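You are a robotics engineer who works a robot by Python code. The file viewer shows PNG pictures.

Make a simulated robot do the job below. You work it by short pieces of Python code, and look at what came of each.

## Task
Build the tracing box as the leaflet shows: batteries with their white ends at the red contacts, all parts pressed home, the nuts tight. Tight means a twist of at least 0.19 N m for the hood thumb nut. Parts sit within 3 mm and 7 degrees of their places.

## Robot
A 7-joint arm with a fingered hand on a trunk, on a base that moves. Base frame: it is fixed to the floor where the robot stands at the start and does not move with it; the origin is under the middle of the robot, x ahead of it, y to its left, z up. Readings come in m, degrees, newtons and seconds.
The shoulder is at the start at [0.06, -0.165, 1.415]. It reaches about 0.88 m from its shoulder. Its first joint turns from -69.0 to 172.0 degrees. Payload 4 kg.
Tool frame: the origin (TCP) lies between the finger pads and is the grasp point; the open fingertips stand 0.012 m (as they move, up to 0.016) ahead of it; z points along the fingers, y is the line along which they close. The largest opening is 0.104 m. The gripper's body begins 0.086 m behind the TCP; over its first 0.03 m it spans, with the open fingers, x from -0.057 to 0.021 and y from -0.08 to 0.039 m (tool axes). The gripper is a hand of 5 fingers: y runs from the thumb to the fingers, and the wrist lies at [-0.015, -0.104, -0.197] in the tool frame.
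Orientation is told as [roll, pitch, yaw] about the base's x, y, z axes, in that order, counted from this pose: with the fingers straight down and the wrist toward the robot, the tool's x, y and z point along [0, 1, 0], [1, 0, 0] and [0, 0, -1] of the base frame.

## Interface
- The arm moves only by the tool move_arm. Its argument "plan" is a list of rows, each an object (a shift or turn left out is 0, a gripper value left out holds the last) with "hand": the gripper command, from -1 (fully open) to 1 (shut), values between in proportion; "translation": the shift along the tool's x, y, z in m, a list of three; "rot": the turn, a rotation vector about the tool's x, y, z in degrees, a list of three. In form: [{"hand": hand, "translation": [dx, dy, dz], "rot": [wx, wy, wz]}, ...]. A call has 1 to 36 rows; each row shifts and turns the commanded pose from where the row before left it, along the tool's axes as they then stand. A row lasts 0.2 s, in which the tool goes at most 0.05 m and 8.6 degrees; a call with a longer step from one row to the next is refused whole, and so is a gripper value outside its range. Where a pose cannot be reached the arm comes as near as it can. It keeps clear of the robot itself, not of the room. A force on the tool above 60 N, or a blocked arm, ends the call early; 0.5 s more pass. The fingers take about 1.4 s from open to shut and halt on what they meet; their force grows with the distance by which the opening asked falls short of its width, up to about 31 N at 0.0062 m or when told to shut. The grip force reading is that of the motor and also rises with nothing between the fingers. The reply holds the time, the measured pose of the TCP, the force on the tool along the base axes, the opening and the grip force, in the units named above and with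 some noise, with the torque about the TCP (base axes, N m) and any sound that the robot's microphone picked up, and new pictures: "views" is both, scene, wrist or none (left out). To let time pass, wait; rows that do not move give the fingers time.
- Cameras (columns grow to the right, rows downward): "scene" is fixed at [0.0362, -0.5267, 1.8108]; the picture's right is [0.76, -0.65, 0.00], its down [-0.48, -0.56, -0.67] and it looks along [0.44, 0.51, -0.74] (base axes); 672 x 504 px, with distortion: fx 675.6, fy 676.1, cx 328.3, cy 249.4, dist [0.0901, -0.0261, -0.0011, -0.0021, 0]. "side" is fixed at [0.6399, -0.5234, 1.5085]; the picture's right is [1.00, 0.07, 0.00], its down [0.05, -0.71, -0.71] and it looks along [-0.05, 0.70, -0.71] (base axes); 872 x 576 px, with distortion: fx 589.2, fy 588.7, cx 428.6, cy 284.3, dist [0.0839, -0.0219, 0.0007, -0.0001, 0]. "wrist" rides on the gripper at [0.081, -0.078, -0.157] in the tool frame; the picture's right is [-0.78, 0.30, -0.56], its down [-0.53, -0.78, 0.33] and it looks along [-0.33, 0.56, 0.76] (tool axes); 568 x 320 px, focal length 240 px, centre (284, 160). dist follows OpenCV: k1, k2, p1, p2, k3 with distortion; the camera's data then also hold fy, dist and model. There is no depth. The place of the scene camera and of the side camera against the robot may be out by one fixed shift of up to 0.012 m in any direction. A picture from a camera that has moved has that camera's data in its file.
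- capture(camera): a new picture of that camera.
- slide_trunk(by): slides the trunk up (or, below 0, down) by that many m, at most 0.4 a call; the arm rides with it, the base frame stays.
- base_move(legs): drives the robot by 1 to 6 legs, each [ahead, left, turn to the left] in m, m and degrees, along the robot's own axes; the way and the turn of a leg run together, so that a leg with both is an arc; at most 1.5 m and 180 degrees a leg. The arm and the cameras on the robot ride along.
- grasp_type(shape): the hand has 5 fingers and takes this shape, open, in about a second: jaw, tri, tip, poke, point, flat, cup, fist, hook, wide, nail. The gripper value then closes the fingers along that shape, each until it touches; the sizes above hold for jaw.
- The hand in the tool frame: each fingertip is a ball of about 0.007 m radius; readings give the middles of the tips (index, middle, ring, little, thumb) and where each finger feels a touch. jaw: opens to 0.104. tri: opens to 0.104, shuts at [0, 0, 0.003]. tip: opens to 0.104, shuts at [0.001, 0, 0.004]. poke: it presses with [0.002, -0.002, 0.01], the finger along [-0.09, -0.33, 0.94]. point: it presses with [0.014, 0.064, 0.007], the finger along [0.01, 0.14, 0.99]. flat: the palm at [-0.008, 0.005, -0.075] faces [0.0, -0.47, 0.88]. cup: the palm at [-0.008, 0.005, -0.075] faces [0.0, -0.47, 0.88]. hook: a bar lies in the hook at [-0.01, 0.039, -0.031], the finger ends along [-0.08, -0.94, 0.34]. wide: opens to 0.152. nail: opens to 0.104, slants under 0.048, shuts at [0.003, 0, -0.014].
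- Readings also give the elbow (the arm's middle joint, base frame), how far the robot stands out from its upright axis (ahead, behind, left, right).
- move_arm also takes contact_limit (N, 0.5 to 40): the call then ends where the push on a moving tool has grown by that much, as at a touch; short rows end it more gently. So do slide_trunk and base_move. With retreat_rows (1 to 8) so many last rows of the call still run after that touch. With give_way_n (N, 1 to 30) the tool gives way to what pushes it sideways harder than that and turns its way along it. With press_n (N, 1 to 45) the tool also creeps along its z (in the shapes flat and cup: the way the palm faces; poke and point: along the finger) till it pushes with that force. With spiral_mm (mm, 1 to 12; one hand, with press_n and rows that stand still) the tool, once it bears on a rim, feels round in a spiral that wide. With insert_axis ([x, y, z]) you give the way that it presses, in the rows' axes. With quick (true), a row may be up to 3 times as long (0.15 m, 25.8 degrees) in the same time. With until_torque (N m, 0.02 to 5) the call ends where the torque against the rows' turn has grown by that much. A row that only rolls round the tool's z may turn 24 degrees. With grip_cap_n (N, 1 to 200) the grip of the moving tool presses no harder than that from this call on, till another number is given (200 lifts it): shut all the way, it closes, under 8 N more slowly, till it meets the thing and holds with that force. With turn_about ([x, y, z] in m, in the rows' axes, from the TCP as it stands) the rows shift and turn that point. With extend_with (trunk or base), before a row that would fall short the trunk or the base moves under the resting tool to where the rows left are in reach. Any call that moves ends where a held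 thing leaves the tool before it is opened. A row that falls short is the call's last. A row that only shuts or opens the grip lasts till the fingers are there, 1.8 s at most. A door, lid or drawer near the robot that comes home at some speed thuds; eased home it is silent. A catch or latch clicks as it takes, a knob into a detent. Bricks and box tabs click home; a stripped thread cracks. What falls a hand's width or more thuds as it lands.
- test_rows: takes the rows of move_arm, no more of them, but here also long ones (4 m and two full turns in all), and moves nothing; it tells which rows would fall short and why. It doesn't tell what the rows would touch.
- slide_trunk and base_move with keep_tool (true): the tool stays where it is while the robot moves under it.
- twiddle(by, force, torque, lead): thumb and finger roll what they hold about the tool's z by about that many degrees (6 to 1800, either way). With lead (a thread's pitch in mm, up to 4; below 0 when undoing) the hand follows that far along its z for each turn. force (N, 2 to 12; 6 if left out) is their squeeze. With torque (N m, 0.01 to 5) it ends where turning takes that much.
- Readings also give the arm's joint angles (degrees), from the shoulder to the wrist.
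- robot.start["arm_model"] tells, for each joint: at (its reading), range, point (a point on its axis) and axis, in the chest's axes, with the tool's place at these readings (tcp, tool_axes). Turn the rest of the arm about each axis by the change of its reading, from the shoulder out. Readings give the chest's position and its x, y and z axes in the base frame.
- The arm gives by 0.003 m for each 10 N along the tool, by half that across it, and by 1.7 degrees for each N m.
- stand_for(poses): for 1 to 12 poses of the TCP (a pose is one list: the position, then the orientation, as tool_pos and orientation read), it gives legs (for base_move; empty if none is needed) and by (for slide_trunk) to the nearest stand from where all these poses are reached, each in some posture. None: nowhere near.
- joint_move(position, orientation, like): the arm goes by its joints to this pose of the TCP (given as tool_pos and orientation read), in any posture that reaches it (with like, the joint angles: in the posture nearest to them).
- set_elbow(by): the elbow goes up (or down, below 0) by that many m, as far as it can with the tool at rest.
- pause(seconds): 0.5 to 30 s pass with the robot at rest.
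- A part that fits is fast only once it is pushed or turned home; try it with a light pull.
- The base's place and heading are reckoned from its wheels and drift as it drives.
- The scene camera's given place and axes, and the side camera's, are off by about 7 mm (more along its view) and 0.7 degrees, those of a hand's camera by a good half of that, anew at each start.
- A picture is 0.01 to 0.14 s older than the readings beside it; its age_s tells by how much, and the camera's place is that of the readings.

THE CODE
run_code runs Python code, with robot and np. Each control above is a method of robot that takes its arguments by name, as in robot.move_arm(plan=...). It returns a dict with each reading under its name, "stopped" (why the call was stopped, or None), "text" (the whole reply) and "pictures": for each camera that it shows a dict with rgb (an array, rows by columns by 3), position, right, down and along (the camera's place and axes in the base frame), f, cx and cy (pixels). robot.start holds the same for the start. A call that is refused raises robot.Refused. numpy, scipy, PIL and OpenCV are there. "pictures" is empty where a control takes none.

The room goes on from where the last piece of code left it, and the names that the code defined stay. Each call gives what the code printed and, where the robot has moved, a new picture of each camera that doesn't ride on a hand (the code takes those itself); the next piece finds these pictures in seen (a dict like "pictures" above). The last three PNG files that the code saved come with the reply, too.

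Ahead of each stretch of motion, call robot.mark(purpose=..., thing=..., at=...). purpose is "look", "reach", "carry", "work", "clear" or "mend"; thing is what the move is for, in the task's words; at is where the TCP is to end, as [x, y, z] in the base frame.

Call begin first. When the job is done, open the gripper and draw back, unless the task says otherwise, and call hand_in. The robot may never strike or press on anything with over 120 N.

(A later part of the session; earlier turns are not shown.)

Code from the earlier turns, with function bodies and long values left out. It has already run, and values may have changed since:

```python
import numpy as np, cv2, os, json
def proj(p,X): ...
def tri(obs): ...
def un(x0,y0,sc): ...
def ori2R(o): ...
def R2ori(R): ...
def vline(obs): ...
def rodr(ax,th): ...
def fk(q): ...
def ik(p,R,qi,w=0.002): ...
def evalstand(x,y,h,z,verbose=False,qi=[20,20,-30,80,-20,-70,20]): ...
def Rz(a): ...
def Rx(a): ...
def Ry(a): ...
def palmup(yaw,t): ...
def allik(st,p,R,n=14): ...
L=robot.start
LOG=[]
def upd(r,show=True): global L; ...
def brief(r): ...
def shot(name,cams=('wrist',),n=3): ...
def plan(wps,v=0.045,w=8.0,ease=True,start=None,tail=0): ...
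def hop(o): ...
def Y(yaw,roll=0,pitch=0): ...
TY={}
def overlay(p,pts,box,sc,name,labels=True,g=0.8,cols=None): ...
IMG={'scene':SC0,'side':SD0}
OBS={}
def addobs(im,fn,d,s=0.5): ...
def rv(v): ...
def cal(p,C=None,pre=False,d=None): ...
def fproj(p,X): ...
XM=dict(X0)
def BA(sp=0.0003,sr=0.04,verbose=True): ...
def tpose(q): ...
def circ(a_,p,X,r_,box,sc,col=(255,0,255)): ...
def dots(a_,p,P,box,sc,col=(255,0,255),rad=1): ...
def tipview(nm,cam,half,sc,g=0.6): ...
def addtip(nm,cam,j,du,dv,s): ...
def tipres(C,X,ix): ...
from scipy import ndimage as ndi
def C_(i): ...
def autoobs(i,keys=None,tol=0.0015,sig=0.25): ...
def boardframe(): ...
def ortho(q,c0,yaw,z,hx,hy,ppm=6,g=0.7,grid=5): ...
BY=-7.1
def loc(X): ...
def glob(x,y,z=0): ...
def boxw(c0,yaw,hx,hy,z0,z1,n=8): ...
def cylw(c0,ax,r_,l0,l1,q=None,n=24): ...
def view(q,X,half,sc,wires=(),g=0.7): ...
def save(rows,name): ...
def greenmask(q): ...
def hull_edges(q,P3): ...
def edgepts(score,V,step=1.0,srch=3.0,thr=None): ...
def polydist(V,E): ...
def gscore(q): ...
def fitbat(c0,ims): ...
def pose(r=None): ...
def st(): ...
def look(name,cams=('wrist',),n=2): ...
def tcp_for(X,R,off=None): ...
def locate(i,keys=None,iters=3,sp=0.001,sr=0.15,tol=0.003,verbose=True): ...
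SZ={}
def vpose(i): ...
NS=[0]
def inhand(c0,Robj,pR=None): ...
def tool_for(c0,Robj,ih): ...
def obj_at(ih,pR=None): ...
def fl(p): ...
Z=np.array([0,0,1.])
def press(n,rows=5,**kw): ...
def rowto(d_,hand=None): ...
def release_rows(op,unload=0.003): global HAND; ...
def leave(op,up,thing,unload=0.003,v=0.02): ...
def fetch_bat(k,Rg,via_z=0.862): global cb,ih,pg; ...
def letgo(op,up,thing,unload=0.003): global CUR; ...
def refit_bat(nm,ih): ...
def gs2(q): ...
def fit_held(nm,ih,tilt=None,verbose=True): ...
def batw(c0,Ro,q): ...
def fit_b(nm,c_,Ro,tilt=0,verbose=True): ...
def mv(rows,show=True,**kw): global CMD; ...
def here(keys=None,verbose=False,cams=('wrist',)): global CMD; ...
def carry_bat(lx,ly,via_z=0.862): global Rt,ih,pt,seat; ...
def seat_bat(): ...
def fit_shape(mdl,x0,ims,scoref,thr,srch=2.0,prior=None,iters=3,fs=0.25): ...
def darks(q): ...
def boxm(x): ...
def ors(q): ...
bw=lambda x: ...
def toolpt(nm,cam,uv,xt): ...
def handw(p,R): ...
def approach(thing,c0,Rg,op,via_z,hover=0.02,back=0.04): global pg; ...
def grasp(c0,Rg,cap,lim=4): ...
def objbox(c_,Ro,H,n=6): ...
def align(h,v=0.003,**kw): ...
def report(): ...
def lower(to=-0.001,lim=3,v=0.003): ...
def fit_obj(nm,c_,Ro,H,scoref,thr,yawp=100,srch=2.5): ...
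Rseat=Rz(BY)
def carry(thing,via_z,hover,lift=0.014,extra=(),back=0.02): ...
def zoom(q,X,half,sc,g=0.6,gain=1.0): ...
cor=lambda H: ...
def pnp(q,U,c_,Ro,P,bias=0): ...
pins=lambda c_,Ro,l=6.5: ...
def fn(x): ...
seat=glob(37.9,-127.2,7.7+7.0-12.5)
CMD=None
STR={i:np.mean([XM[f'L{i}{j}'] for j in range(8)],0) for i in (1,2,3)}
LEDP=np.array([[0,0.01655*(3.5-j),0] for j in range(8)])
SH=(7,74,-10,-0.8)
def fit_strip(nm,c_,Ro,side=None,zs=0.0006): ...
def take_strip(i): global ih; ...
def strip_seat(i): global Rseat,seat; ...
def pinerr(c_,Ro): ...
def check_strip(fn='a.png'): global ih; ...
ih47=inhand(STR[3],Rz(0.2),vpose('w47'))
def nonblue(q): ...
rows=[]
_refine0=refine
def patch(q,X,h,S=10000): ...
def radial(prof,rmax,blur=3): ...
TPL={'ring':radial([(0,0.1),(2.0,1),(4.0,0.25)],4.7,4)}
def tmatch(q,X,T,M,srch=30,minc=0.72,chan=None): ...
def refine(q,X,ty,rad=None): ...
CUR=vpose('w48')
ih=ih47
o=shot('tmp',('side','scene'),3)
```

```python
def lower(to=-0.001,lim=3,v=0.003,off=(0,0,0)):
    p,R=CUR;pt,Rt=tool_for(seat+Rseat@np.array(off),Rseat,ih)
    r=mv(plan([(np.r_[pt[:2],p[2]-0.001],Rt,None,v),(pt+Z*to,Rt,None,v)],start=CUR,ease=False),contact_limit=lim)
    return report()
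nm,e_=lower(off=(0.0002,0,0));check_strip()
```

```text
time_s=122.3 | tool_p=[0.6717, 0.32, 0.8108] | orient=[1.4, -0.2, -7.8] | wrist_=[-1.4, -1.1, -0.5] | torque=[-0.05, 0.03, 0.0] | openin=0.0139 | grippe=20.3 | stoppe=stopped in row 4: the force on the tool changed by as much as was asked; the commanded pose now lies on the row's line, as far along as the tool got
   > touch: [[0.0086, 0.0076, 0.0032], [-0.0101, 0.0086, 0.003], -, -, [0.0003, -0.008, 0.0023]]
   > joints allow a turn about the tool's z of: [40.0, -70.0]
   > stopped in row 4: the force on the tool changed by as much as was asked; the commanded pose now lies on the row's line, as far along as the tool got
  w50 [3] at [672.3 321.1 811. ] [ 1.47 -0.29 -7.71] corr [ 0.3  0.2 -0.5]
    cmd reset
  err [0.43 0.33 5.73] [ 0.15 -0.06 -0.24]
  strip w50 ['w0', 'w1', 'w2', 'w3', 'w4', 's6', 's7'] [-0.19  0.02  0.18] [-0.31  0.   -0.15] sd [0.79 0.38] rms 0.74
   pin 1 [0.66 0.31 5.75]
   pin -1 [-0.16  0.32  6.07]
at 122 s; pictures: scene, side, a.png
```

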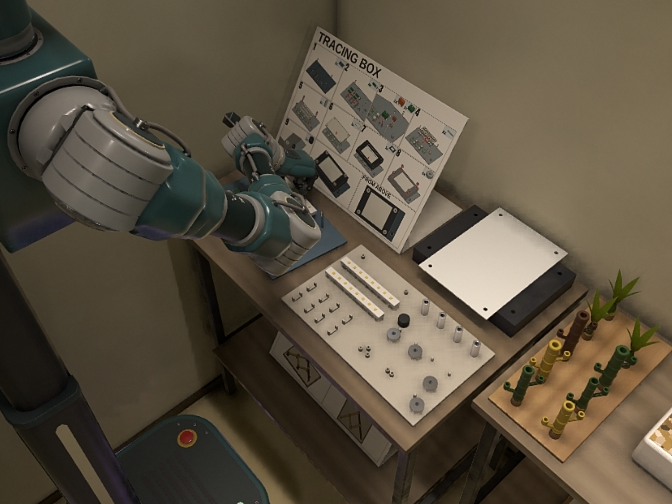

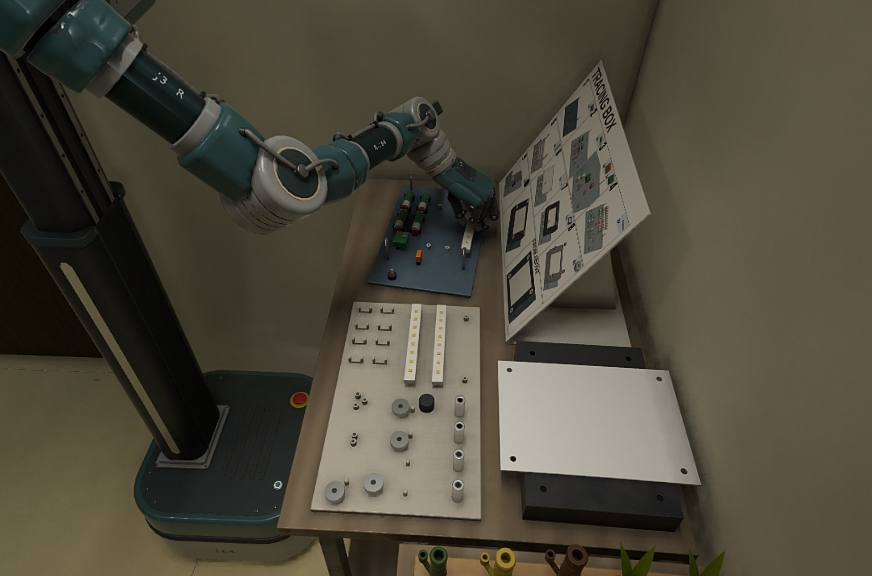

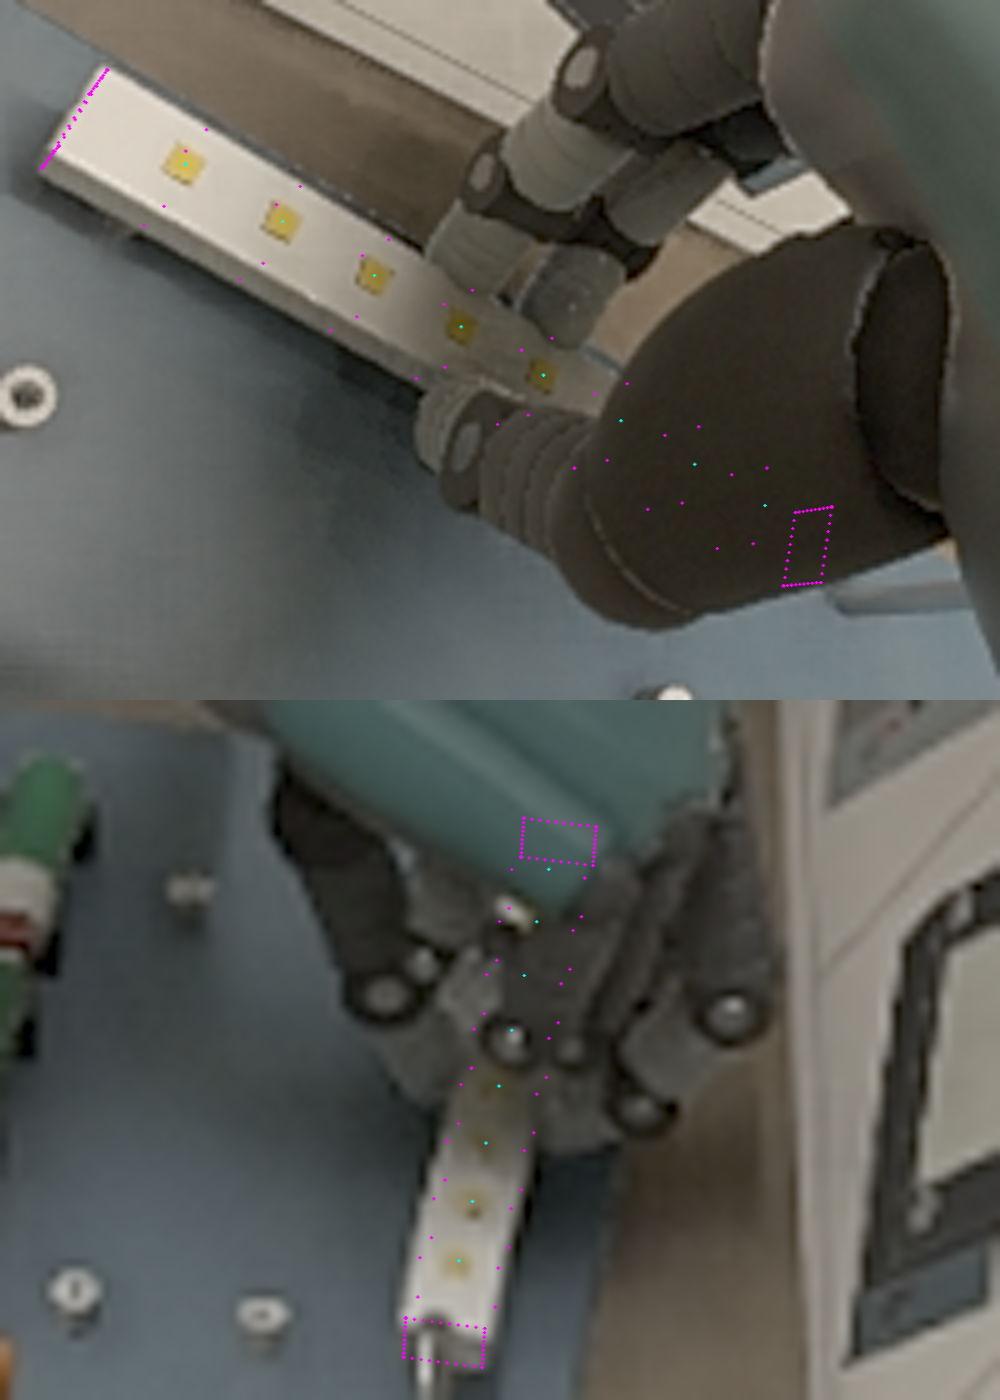

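```python
r=press(20,8,grip_cap_n=22);nm,e_=report();check_strip()
```

```text
time_s=124.0 | tool_p=[0.6731, 0.3205, 0.8037] | orient=[1.8, -0.7, -7.6] | wrist_=[-5.3, -4.7, 19.4] | torque=[-0.01, 0.05, -0.02] | openin=0.0123 | grippe=22.3 | stoppe=None
   > mean force: [-4.16, -2.81, 13.01]
   > touch: [[0.0083, 0.0076, 0.0034], [-0.0087, 0.0082, 0.0016], -, -, [-0.0002, -0.0092, 0.0013]]
   > joints allow a turn about the tool's z of: [40.0, -60.0]
   > heard: snap
  w51 [3] at [673.1 321.4 803.1] [ 1.82 -0.72 -7.57] corr [-0.1  0.2 -0.3]
    cmd reset
  err [ 0.99  0.77 -1.93] [ 0.14 -0.49 -0.25]
  strip w51 ['w0', 'w1', 'w2', 'w3', 'w4', 's6', 's7'] [-0.68 -0.66  1.29] [-1.35  0.   -0.53] sd [0.92 0.46] rms 1.01
   pin 1 [ 1.24 -0.23 -1.85]
   pin -1 [-0.4  -0.19  0.56]
at 124 s; pictures: scene, side, a.png
```

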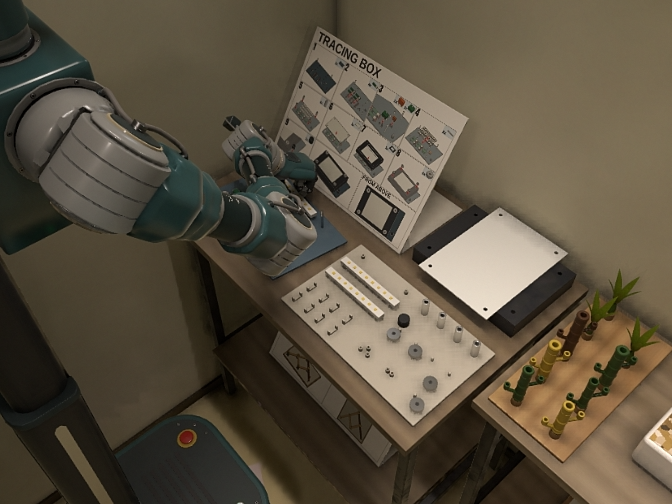

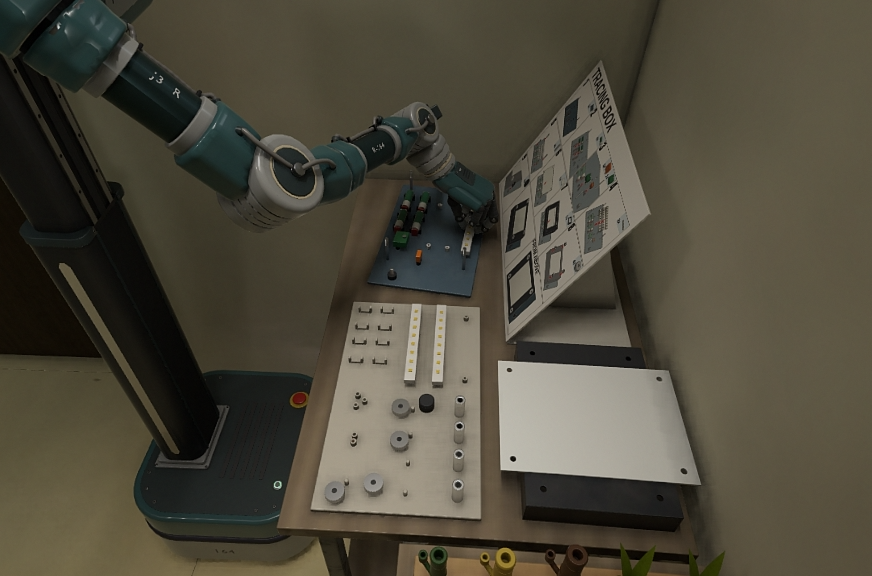

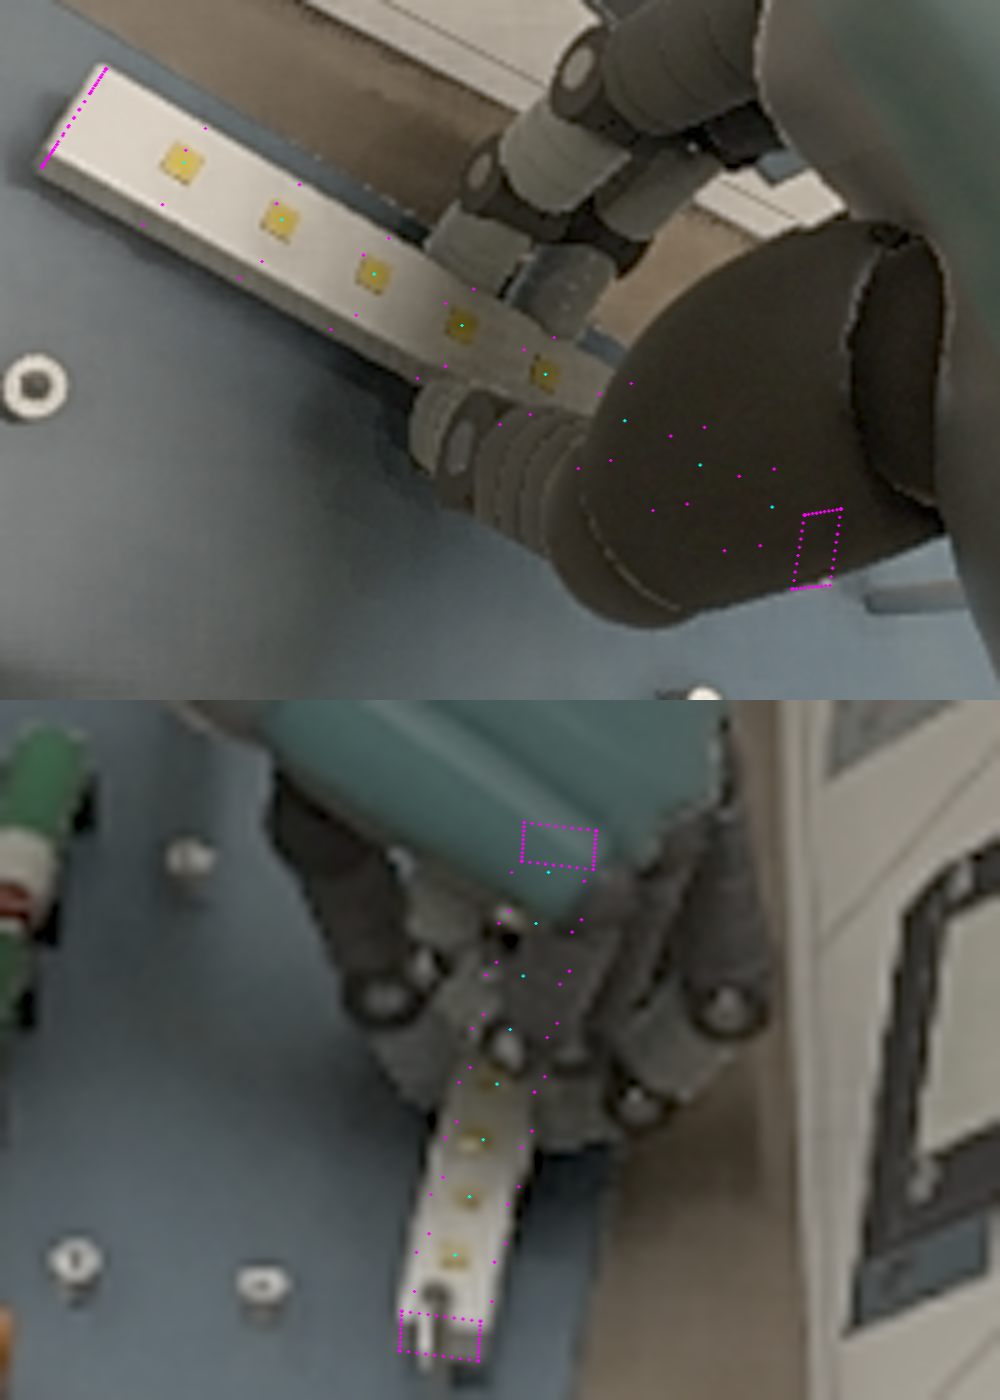

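```python
def leave_and_approach(op,unload,thing0,thing,c0,Rg,op2,via_z,hover=0.022):
    global CMD
    CMD=None;letgo(op,0.028,thing0,unload=unload);return approach(thing,c0,Rg,op2,via_z,hover)
def seated_strip(i):
    o=shot('tmp',('side','scene'),4);A,B=XM[f's{i}L'],XM[f's{i}R'];c0=(A+B)/2;c0[2]=STR[i][2]-0.0005;out=[]
    for j in range(8):
        X=c0+Rz(BY)@LEDP[j];obs=[]
        for q in (cal(o['side']),cal(o['scene']),C_(REL[i])):
            r_=refine(q,X,'led')
            if r_ and np.linalg.norm(r_[1]-X)<0.003 and abs(r_[2]/SZ['led']-1)<0.3: obs.append((q,r_[0]))
        if len(obs)>1: Xn,e_=tri(obs);out.append(f"{j}({len(obs)}):{np.round(Rz(BY).T@(Xn-X)*1000,1)}")
    print('seated',i,' '.join(out))
REL={}
nm,p,R=leave_and_approach(0.023,0.0055,'light strip','light strip',STR[2]-Z*0.0044,Y(0.2),0.026,0.868);REL[3]=f'w{NS[0]-1}'
seated_strip(3)
q=C_(nm);save([[view(q,STR[2],(100,70),5,[objbox(STR[2],Rz(0.2),SH,10)])],[view(C_(REL[3]),seat,(100,70),5,[objbox(seat,Rseat,SH,10),LEDP@Rseat.T+seat],g=0.6)]],'a.png')
```

```text
time_s=125.9 | tool_p=[0.6728, 0.3218, 0.8262] | orient=[1.4, -0.1, -7.7] | wrist_=[-0.5, -0.9, 0.6] | torque=[-0.02, 0.0, 0.01] | openin=0.0213 | grippe=0.0 | stoppe=None
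   > joints allow a turn about the tool's z of: [40.0, -70.0]
  w52 [4] at [673.7 321.3 826.6] [ 1.46 -0.18 -7.69] corr [ 0.2  0.2 -0.2]
    cmd reset
time_s=128.4 | tool_p=[0.6288, 0.0409, 0.8275] | orient=[0.0, 0.2, 0.2] | wrist_=[-0.5, -0.5, -0.2] | torque=[0.03, -0.01, -0.01] | openin=0.0232 | grippe=0.1 | stoppe=None
   > joints allow a turn about the tool's z of: [100.0, -50.0]
  w53 [19] at [628.4  41.1 827.3] [0.05 0.07 0.16] corr [-0.1 -0.2 -0.2]
    act-cmd [-0.2  0.6  0.2] [ 0.05  0.07 -0.04]
seated 3 0(3):[-0.6  0.3  0.2] 1(3):[-0.5  0.4  0.2] 2(3):[-0.5  0.3  0.3] 3(3):[-0.5  0.3  0. ] 4(3):[-0.4  0.3  0.2] 5(2):[0.3 0.8 0. ]
at 128 s; pictures: scene, side, a.png
```

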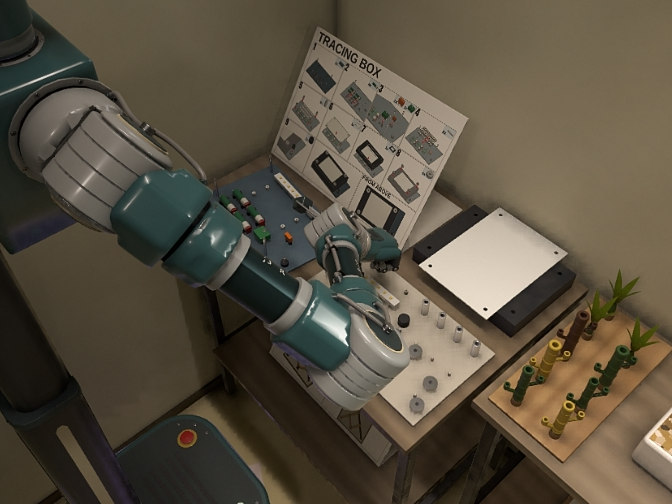

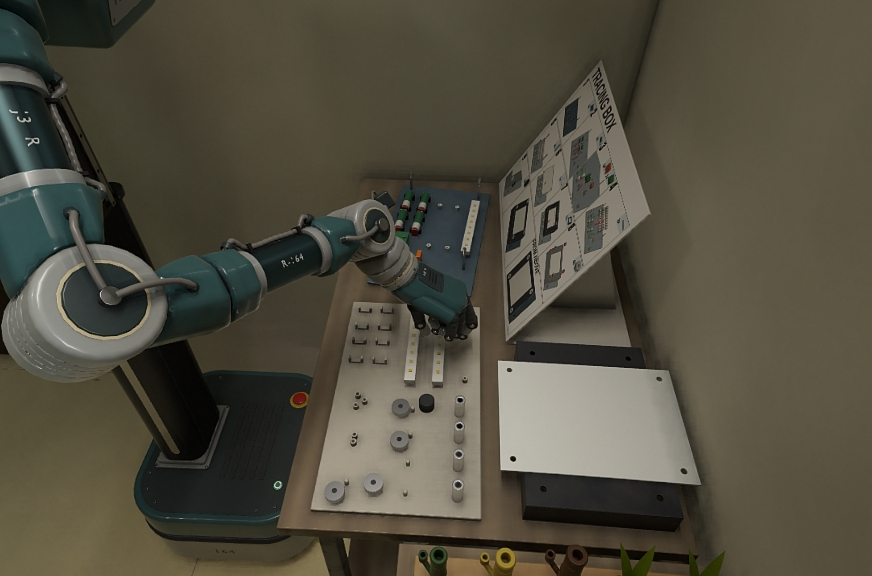

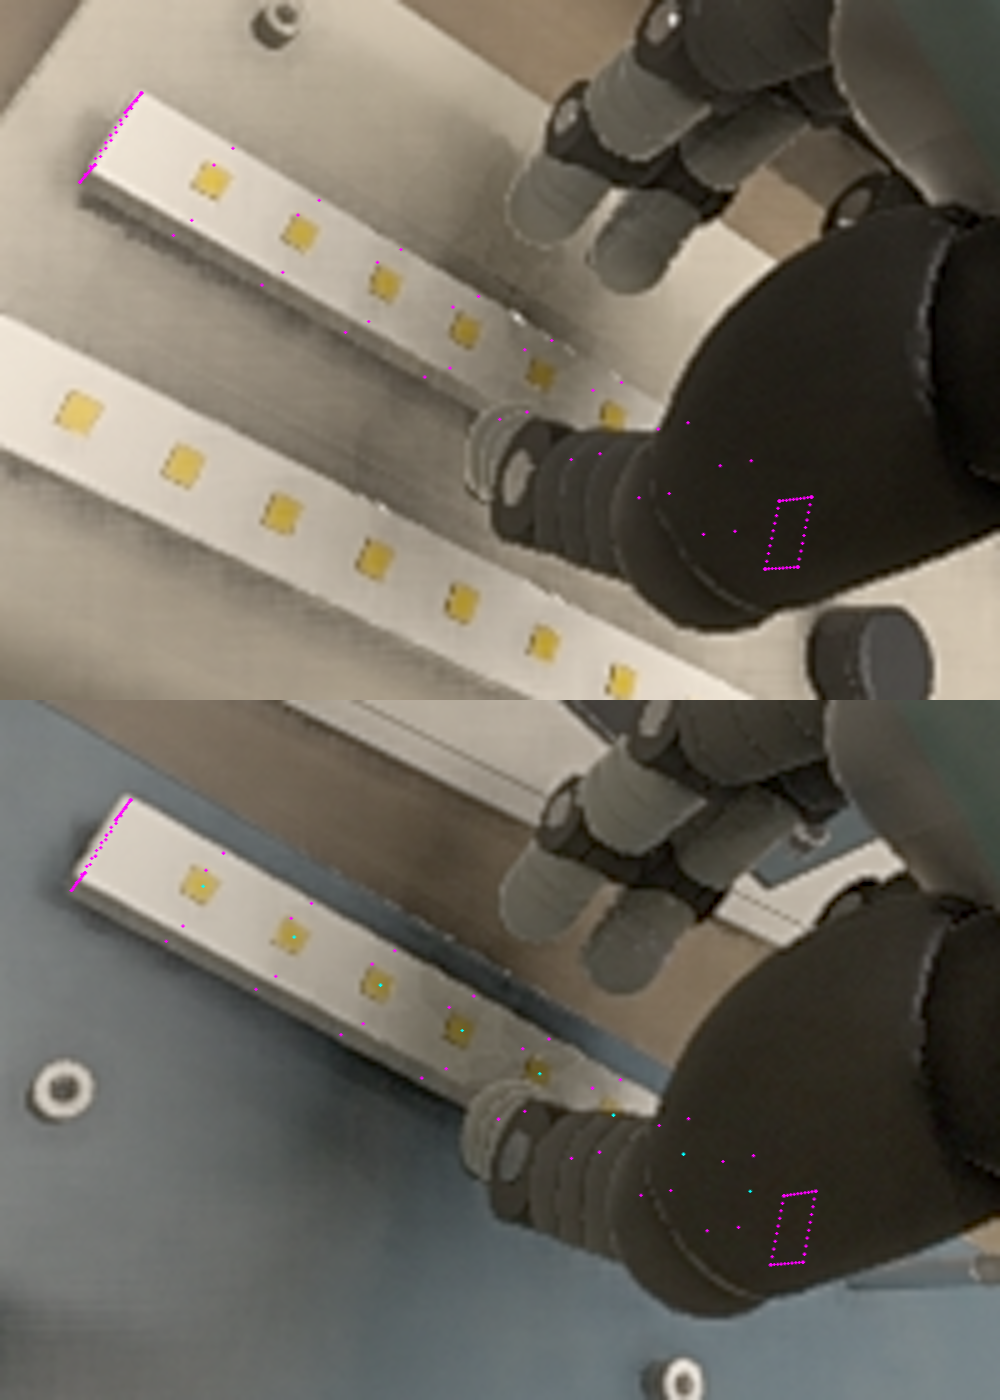

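```python
def register_strip(i,off=(-0.0004,0.00035,0.0002)):
    A,B=XM[f's{i}L'],XM[f's{i}R'];c0=(A+B)/2;c0[2]=STR[i][2]-0.0005
    for j in range(8): XM[f'B{i}{j}']=c0+Rz(BY)@(LEDP[j]+np.array(off));TY[f'B{i}{j}']='led'
    TY.pop(f's{i}L',None);TY.pop(f's{i}R',None)
register_strip(3)
take_strip(2);strip_seat(2);seat=seat+Rseat@[-0.0001,0.0002,0]
nm,e_=carry('light strip',0.868,0.015,back=0.01)
check_strip()
robot.mark(purpose='work',thing='light strip',at=fl(tool_for(seat,Rseat,ih)[0]))
nm,e_=align(0.009);check_strip()
```

```text
time_s=129.9 | tool_p=[0.6281, 0.0387, 0.806] | orient=[0.0, 0.2, 0.1] | wrist_=[0.2, 0.5, 0.4] | torque=[-0.02, 0.02, -0.02] | openin=0.0232 | grippe=0.0 | stoppe=None
   > joints allow a turn about the tool's z of: [140.0, -50.0]
time_s=131.4 | tool_p=[0.6282, 0.0384, 0.8063] | orient=[0.0, 0.1, 0.0] | wrist_=[1.1, -0.4, 0.7] | torque=[-0.01, -0.01, -0.05] | openin=0.0081 | grippe=20.2 | stoppe=None
   > mean force: [0.59, 0.1, 0.0]
   > touch: [[0.0104, 0.0079, 0.004], [-0.0096, 0.0081, 0.0041], -, -, [-0.0003, -0.0084, 0.0034]]
   > joints allow a turn about the tool's z of: [140.0, -50.0]
  w54 [17] at [628.9  39.3 806.1] [0.04 0.03 0.02] corr [0.6 0.4 0.3]
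    act-cmd [ 0.  -0.6  1.3] [ 0.09  0.1  -0.23]
[[0.0104, 0.0118, 0.0044], [-0.009, 0.0123, 0.0029], [-0.0247, -0.0069, -0.0613], [-0.0358, -0.008, -0.0676], [-0.0005, -0.0124, 0.0028]]
  strip w54 ['w0', 'w1', 'w2', 'w3', 'w4'] [-0.06 -0.21 -0.11] [-1.48  0.   -0.74] sd [0.77 0.4 ] rms 0.44
[ 81.835  -27.245   17.4413] -7.0856700846223335
time_s=134.4 | tool_p=[0.6352, 0.3241, 0.8202] | orient=[1.1, 0.1, -6.4] | wrist_=[0.7, 0.6, 0.3] | torque=[0.0, 0.01, -0.03] | openin=0.0089 | grippe=19.9 | stoppe=None
   > touch: [[0.0113, 0.0072, 0.0041], [-0.0092, 0.0081, 0.0035], -, -, [-0.0005, -0.0085, 0.0031]]
   > joints allow a turn about the tool's z of: [40.0, -70.0]
  w55 [6] at [635.7 324.6 818.9] [ 1.1   0.   -6.55] corr [ 0.3  0.2 -0.5]
    act-cmd [-1.9  0.  -0.1] [-0.34  0.13 -0.25]
  err [-3.1   0.28 13.19] [-0.43  0.03 -0.02]
  strip w55 ['w0', 'w1', 'w2', 'w3', 'w4', 's6', 's7'] [-0.17 -0.06 -0.23] [0.16 0.   3.28] sd [0.69 0.31] rms 0.56
   pin 1 [-6.67  0.06 12.69]
   pin -1 [ 0.15  0.25 13.24]
time_s=135.2 | tool_p=[0.6394, 0.3237, 0.8166] | orient=[1.6, 0.0, -9.7] | wrist_=[0.3, 0.2, 0.1] | torque=[0.0, 0.01, 0.04] | openin=0.0089 | grippe=19.8 | stoppe=None
   > touch: [[0.0099, 0.0067, 0.004], [-0.0094, 0.0077, 0.0022], -, -, [0.0, -0.0081, 0.0033]]
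   > joints allow a turn about the tool's z of: [40.0, -70.0]
  w56 [5] at [639.7 324.1 815.2] [ 1.59 -0.07 -9.69] corr [-0.1 -0.3 -1.6]
    act-cmd [-1.   0.2  0.2] [-0.13  0.01 -0.14]
  err [0.84 0.29 9.28] [ 0.21 -0.13  0.11]
  strip w56 ['w0', 'w1', 'w2', 'w3', 'w4', 's6', 's7'] [-0.01  0.06  0.05] [ 0.44 -0.   -0.42] sd [0.68 0.33] rms 0.67
   pin 1 [ 1.18  0.53 10.02]
   pin -1 [0.54 0.54 8.63]
at 135 s; pictures: scene, side, b.png, a.png
```

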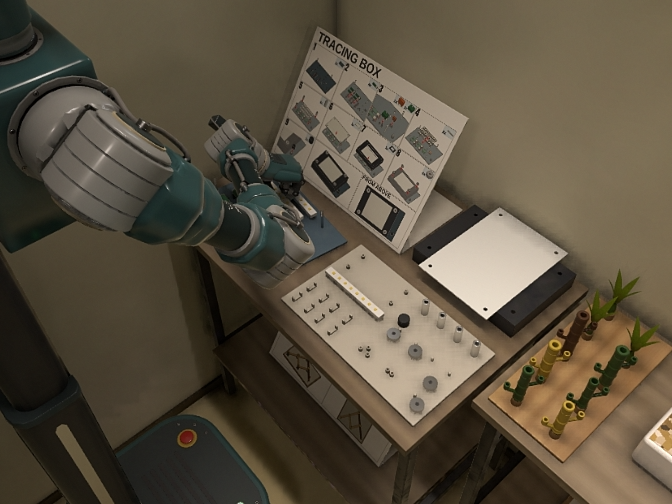

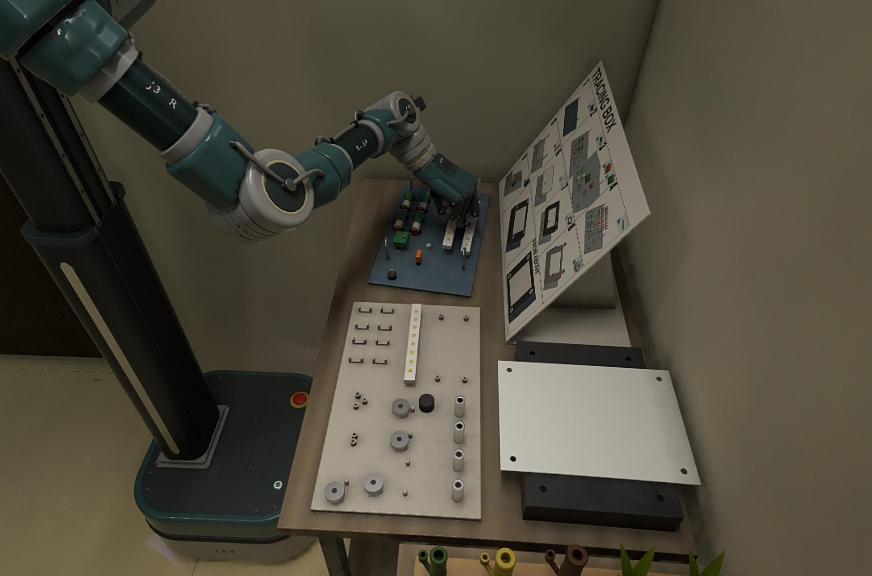

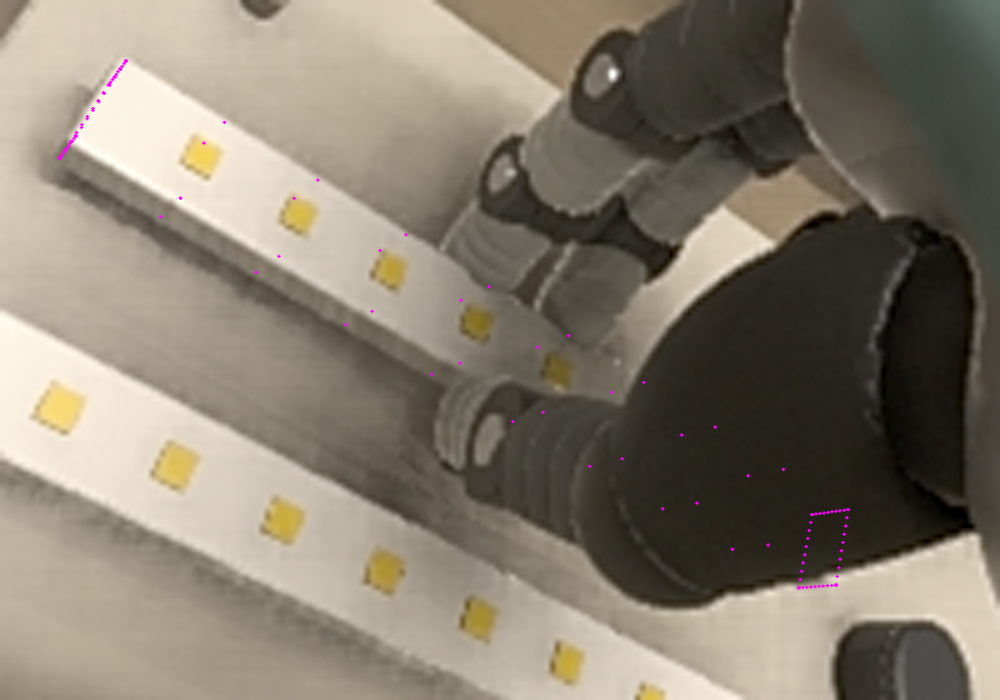

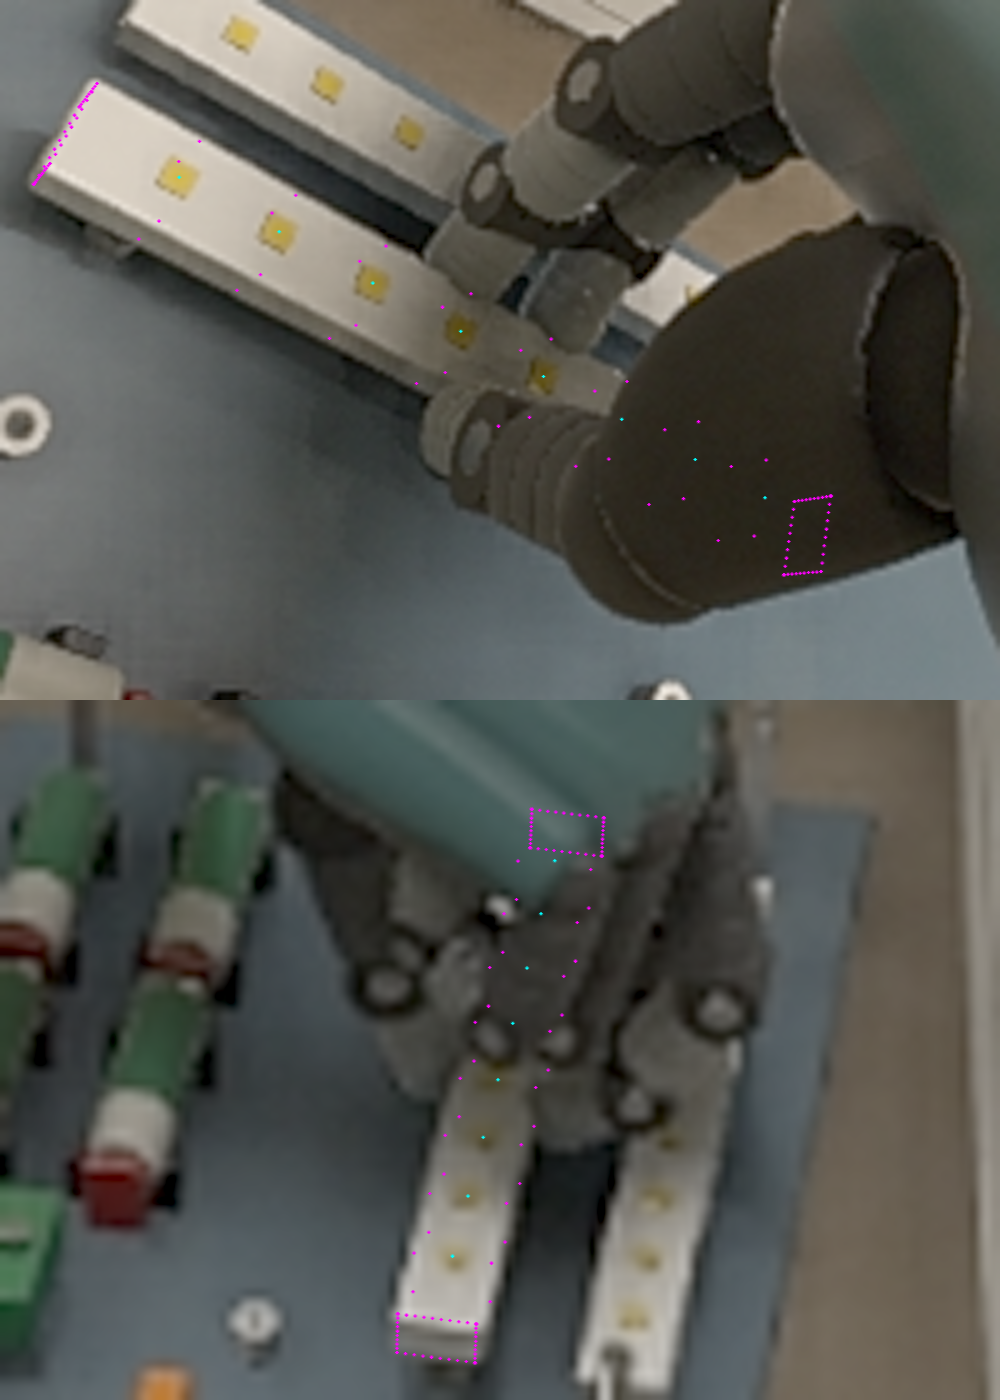

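```python
def pinerrs():
    c_,Ro=obj_at(ih);return np.array([Rseat.T@(c_+Ro@[0,s_*0.06,-0.016]-seat-Rseat@[0,s_*0.06,-0.016])*1000 for s_ in (1,-1)])
def seat_strip():
    nm,e_=lower();check_strip();pe=pinerrs()
    if np.abs(pe[:,:2]).max()<1.2 and e_[2]<6.6:
        r=press(20,8,grip_cap_n=22);nm,e_=report();check_strip();return 'snap' in r['text']
    return False
print(seat_strip())
```

```text
time_s=136.9 | tool_p=[0.6386, 0.3245, 0.8085] | orient=[1.1, 0.2, -9.1] | wrist_=[-0.5, -0.5, 2.3] | torque=[-0.03, -0.08, -0.06] | openin=0.008 | grippe=20.2 | stoppe=stopped in row 4: the force on the tool changed by as much as was asked; the commanded pose now lies on the row's line, as far along as the tool got
   > touch: [[0.0092, 0.008, 0.0056], [-0.0085, 0.0109, 0.0026], -, -, [0.0008, -0.0087, 0.0036]]
   > joints allow a turn about the tool's z of: [40.0, -70.0]
   > stopped in row 4: the force on the tool changed by as much as was asked; the commanded pose now lies on the row's line, as far along as the tool got
  w57 [5] at [638.9 323.7 807.2] [ 1.15  0.15 -9.28] corr [-0.4 -1.1 -1.3]
    cmd reset
  err [ 0.12 -0.18  1.29] [0.25 0.11 0.11]
  strip w57 ['w0', 'w1', 'w2', 'w3', 'w4'] [-0.38  0.91  0.43] [-1.62  0.   -6.54] sd [0.88 0.46] rms 0.44
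   pin 1 [ 6.39 -0.05  0.27]
   pin -1 [-7.04  0.74  3.2 ]
False
at 137 s; pictures: scene, side, a.png
```

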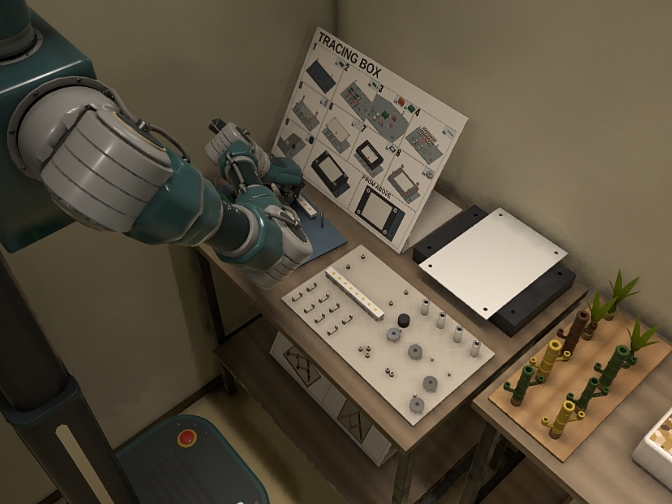

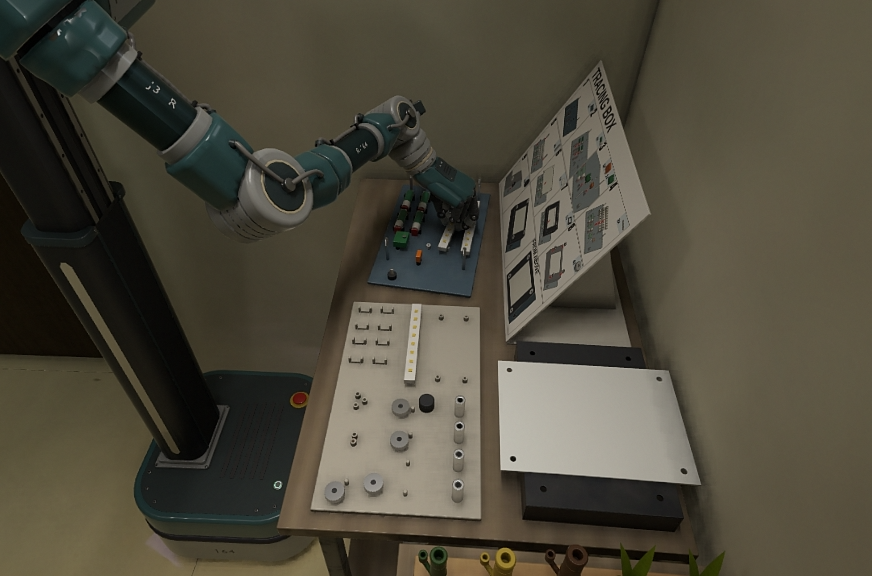

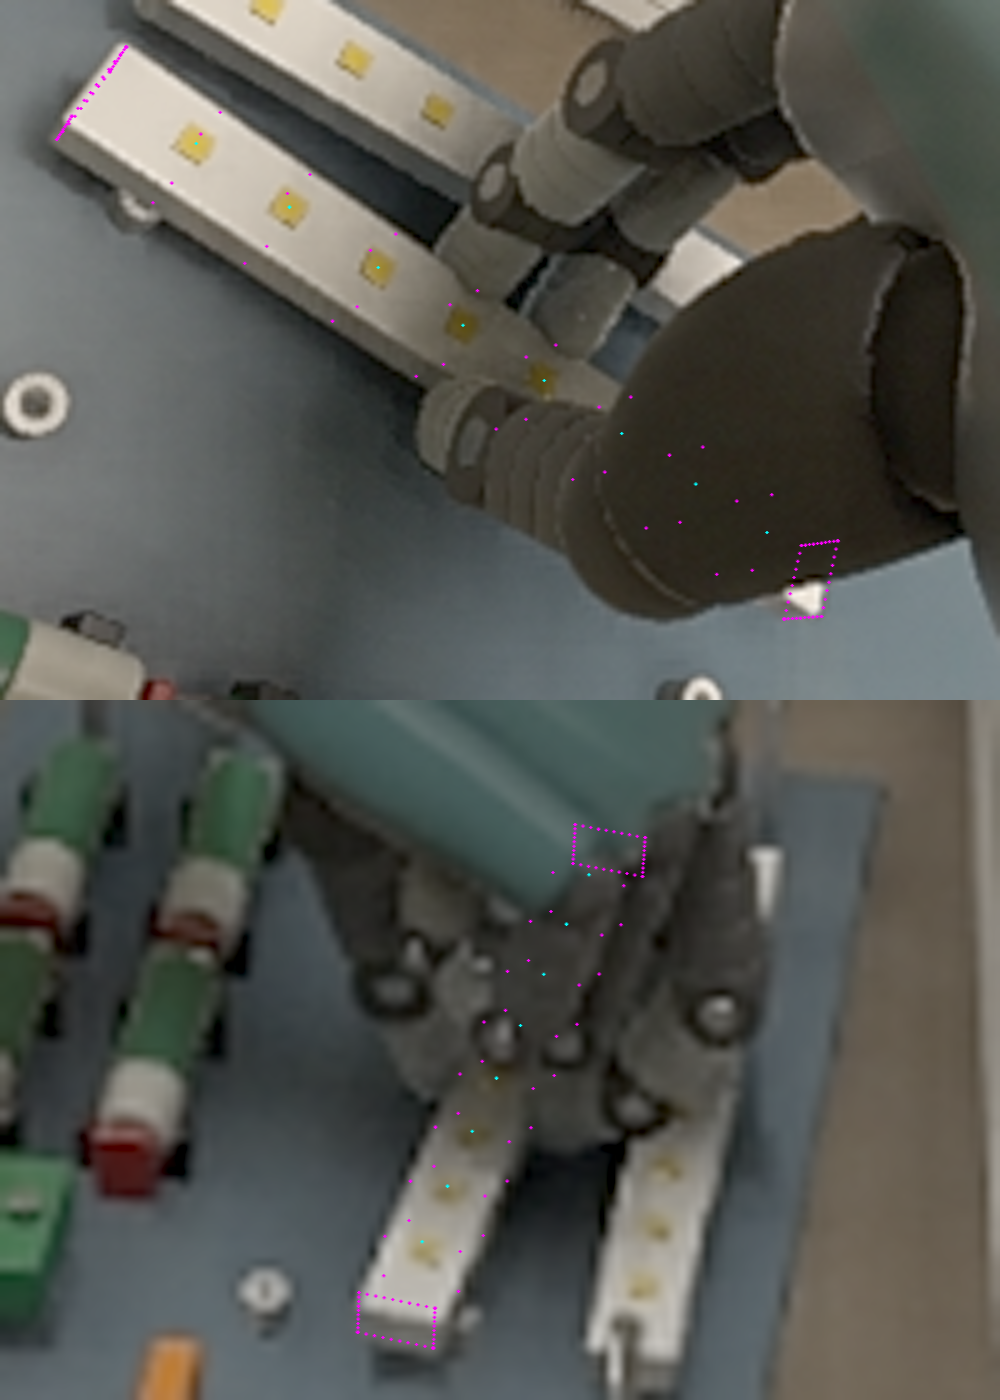

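```python
p,R=CUR;robot.mark(purpose='mend',thing='light strip',at=fl(p+Z*0.009))
print(L['fingertips'])
mv(plan([(p+Z*0.009,R,None,0.004)],start=CUR,ease=False,tail=2));report();print(L['fingertips'])
ihA=ih;nm=f'w{NS[0]}';best=None
for dy in (0,3,6):
    c_,Ro=obj_at(ihA)
    try: fit_strip(nm,c_,Ro@Rz(dy))
    except Exception as ex_: print(dy,'none')
check_strip()
for x in LOG[-9:]: print(x['opening'],x['fingertips'][0],x['fingertips'][1],x['fingertips'][4])
```

```text
[[0.0087, 0.0114, 0.005], [-0.0085, 0.0106, 0.0037], [-0.025, -0.0049, -0.0643], [-0.0381, -0.0055, -0.0717], [0.0007, -0.0134, 0.0031]]
time_s=138.1 | tool_p=[0.6391, 0.3238, 0.8166] | orient=[1.2, 0.3, -9.0] | wrist_=[-0.1, 0.1, 0.2] | torque=[0.03, 0.04, 0.02] | openin=0.0081 | grippe=20.0 | stoppe=None
   > mean force: [-0.02, 0.02, 0.02]
   > touch: [[0.0094, 0.0066, 0.0039], [-0.0096, 0.0078, 0.0038], -, -, [-0.0012, -0.0078, 0.0028]]
   > joints allow a turn about the tool's z of: [40.0, -80.0]
  w58 [6] at [639.6 324.2 816.6] [ 1.25  0.2  -9.04] corr [ 0.1 -0.1 -0.2]
    act-cmd [0.7 0.5 0.4] [0.11 0.03 0.23]
  err [ 0.38  1.33 11.12] [-1.26  0.35 -6.19]
[[0.0092, 0.0107, 0.0041], [-0.009, 0.013, 0.0035], [-0.025, -0.0049, -0.0643], [-0.0381, -0.0055, -0.0717], [-0.0008, -0.0134, 0.0027]]
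  strip w58 ['w0', 'w1', 'w2', 'w3', 'w4'] [ 0.84 -1.7  -0.65] [1.89 0.   6.08] sd [0.83 0.4 ] rms 0.89
  strip w58 ['w0', 'w1', 'w2', 'w3', 'w4'] [ 0.76 -1.75 -0.67] [1.87 0.   3.08] sd [0.83 0.41] rms 0.89
  strip w58 ['w0', 'w1', 'w2', 'w3', 'w4'] [ 0.66 -1.77 -0.64] [1.94 0.   0.11] sd [0.83 0.41] rms 0.89
  strip w58 ['w0', 'w1', 'w2', 'w3', 'w4'] [ 0.84 -1.7  -0.65] [1.89 0.   6.08] sd [0.83 0.4 ] rms 0.89
   pin 1 [ 1.11 -0.3  11.15]
   pin -1 [ 0.87 -0.3   9.87]
0.0123 [0.0089, 0.0115, 0.0033] [-0.009, 0.0119, 0.0026] [0.0004, -0.0125, 0.0029]
0.0213 [0.0088, 0.019, 0.0037] [-0.009, 0.018, 0.004] [0.0001, -0.0189, 0.0029]
0.0232 [0.0091, 0.0199, 0.0047] [-0.0088, 0.0195, 0.0039] [-0.0006, -0.0211, 0.0031]
0.0232 [0.0091, 0.0199, 0.0047] [-0.0088, 0.0195, 0.0039] [-0.0006, -0.0211, 0.0031]
0.0081 [0.0104, 0.0118, 0.0044] [-0.009, 0.0123, 0.0029] [-0.0005, -0.0124, 0.0028]
0.0089 [0.0112, 0.0114, 0.0032] [-0.009, 0.0123, 0.0029] [-0.0005, -0.0124, 0.0028]
0.0089 [0.0095, 0.0116, 0.0039] [-0.009, 0.0123, 0.0029] [-0.0005, -0.0124, 0.0028]
0.008 [0.0087, 0.0114, 0.005] [-0.0085, 0.0106, 0.0037] [0.0007, -0.0134, 0.0031]
0.0081 [0.0092, 0.0107, 0.0041] [-0.009, 0.013, 0.0035] [-0.0008, -0.0134, 0.0027]
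at 138 s; pictures: scene, side, a.png
```

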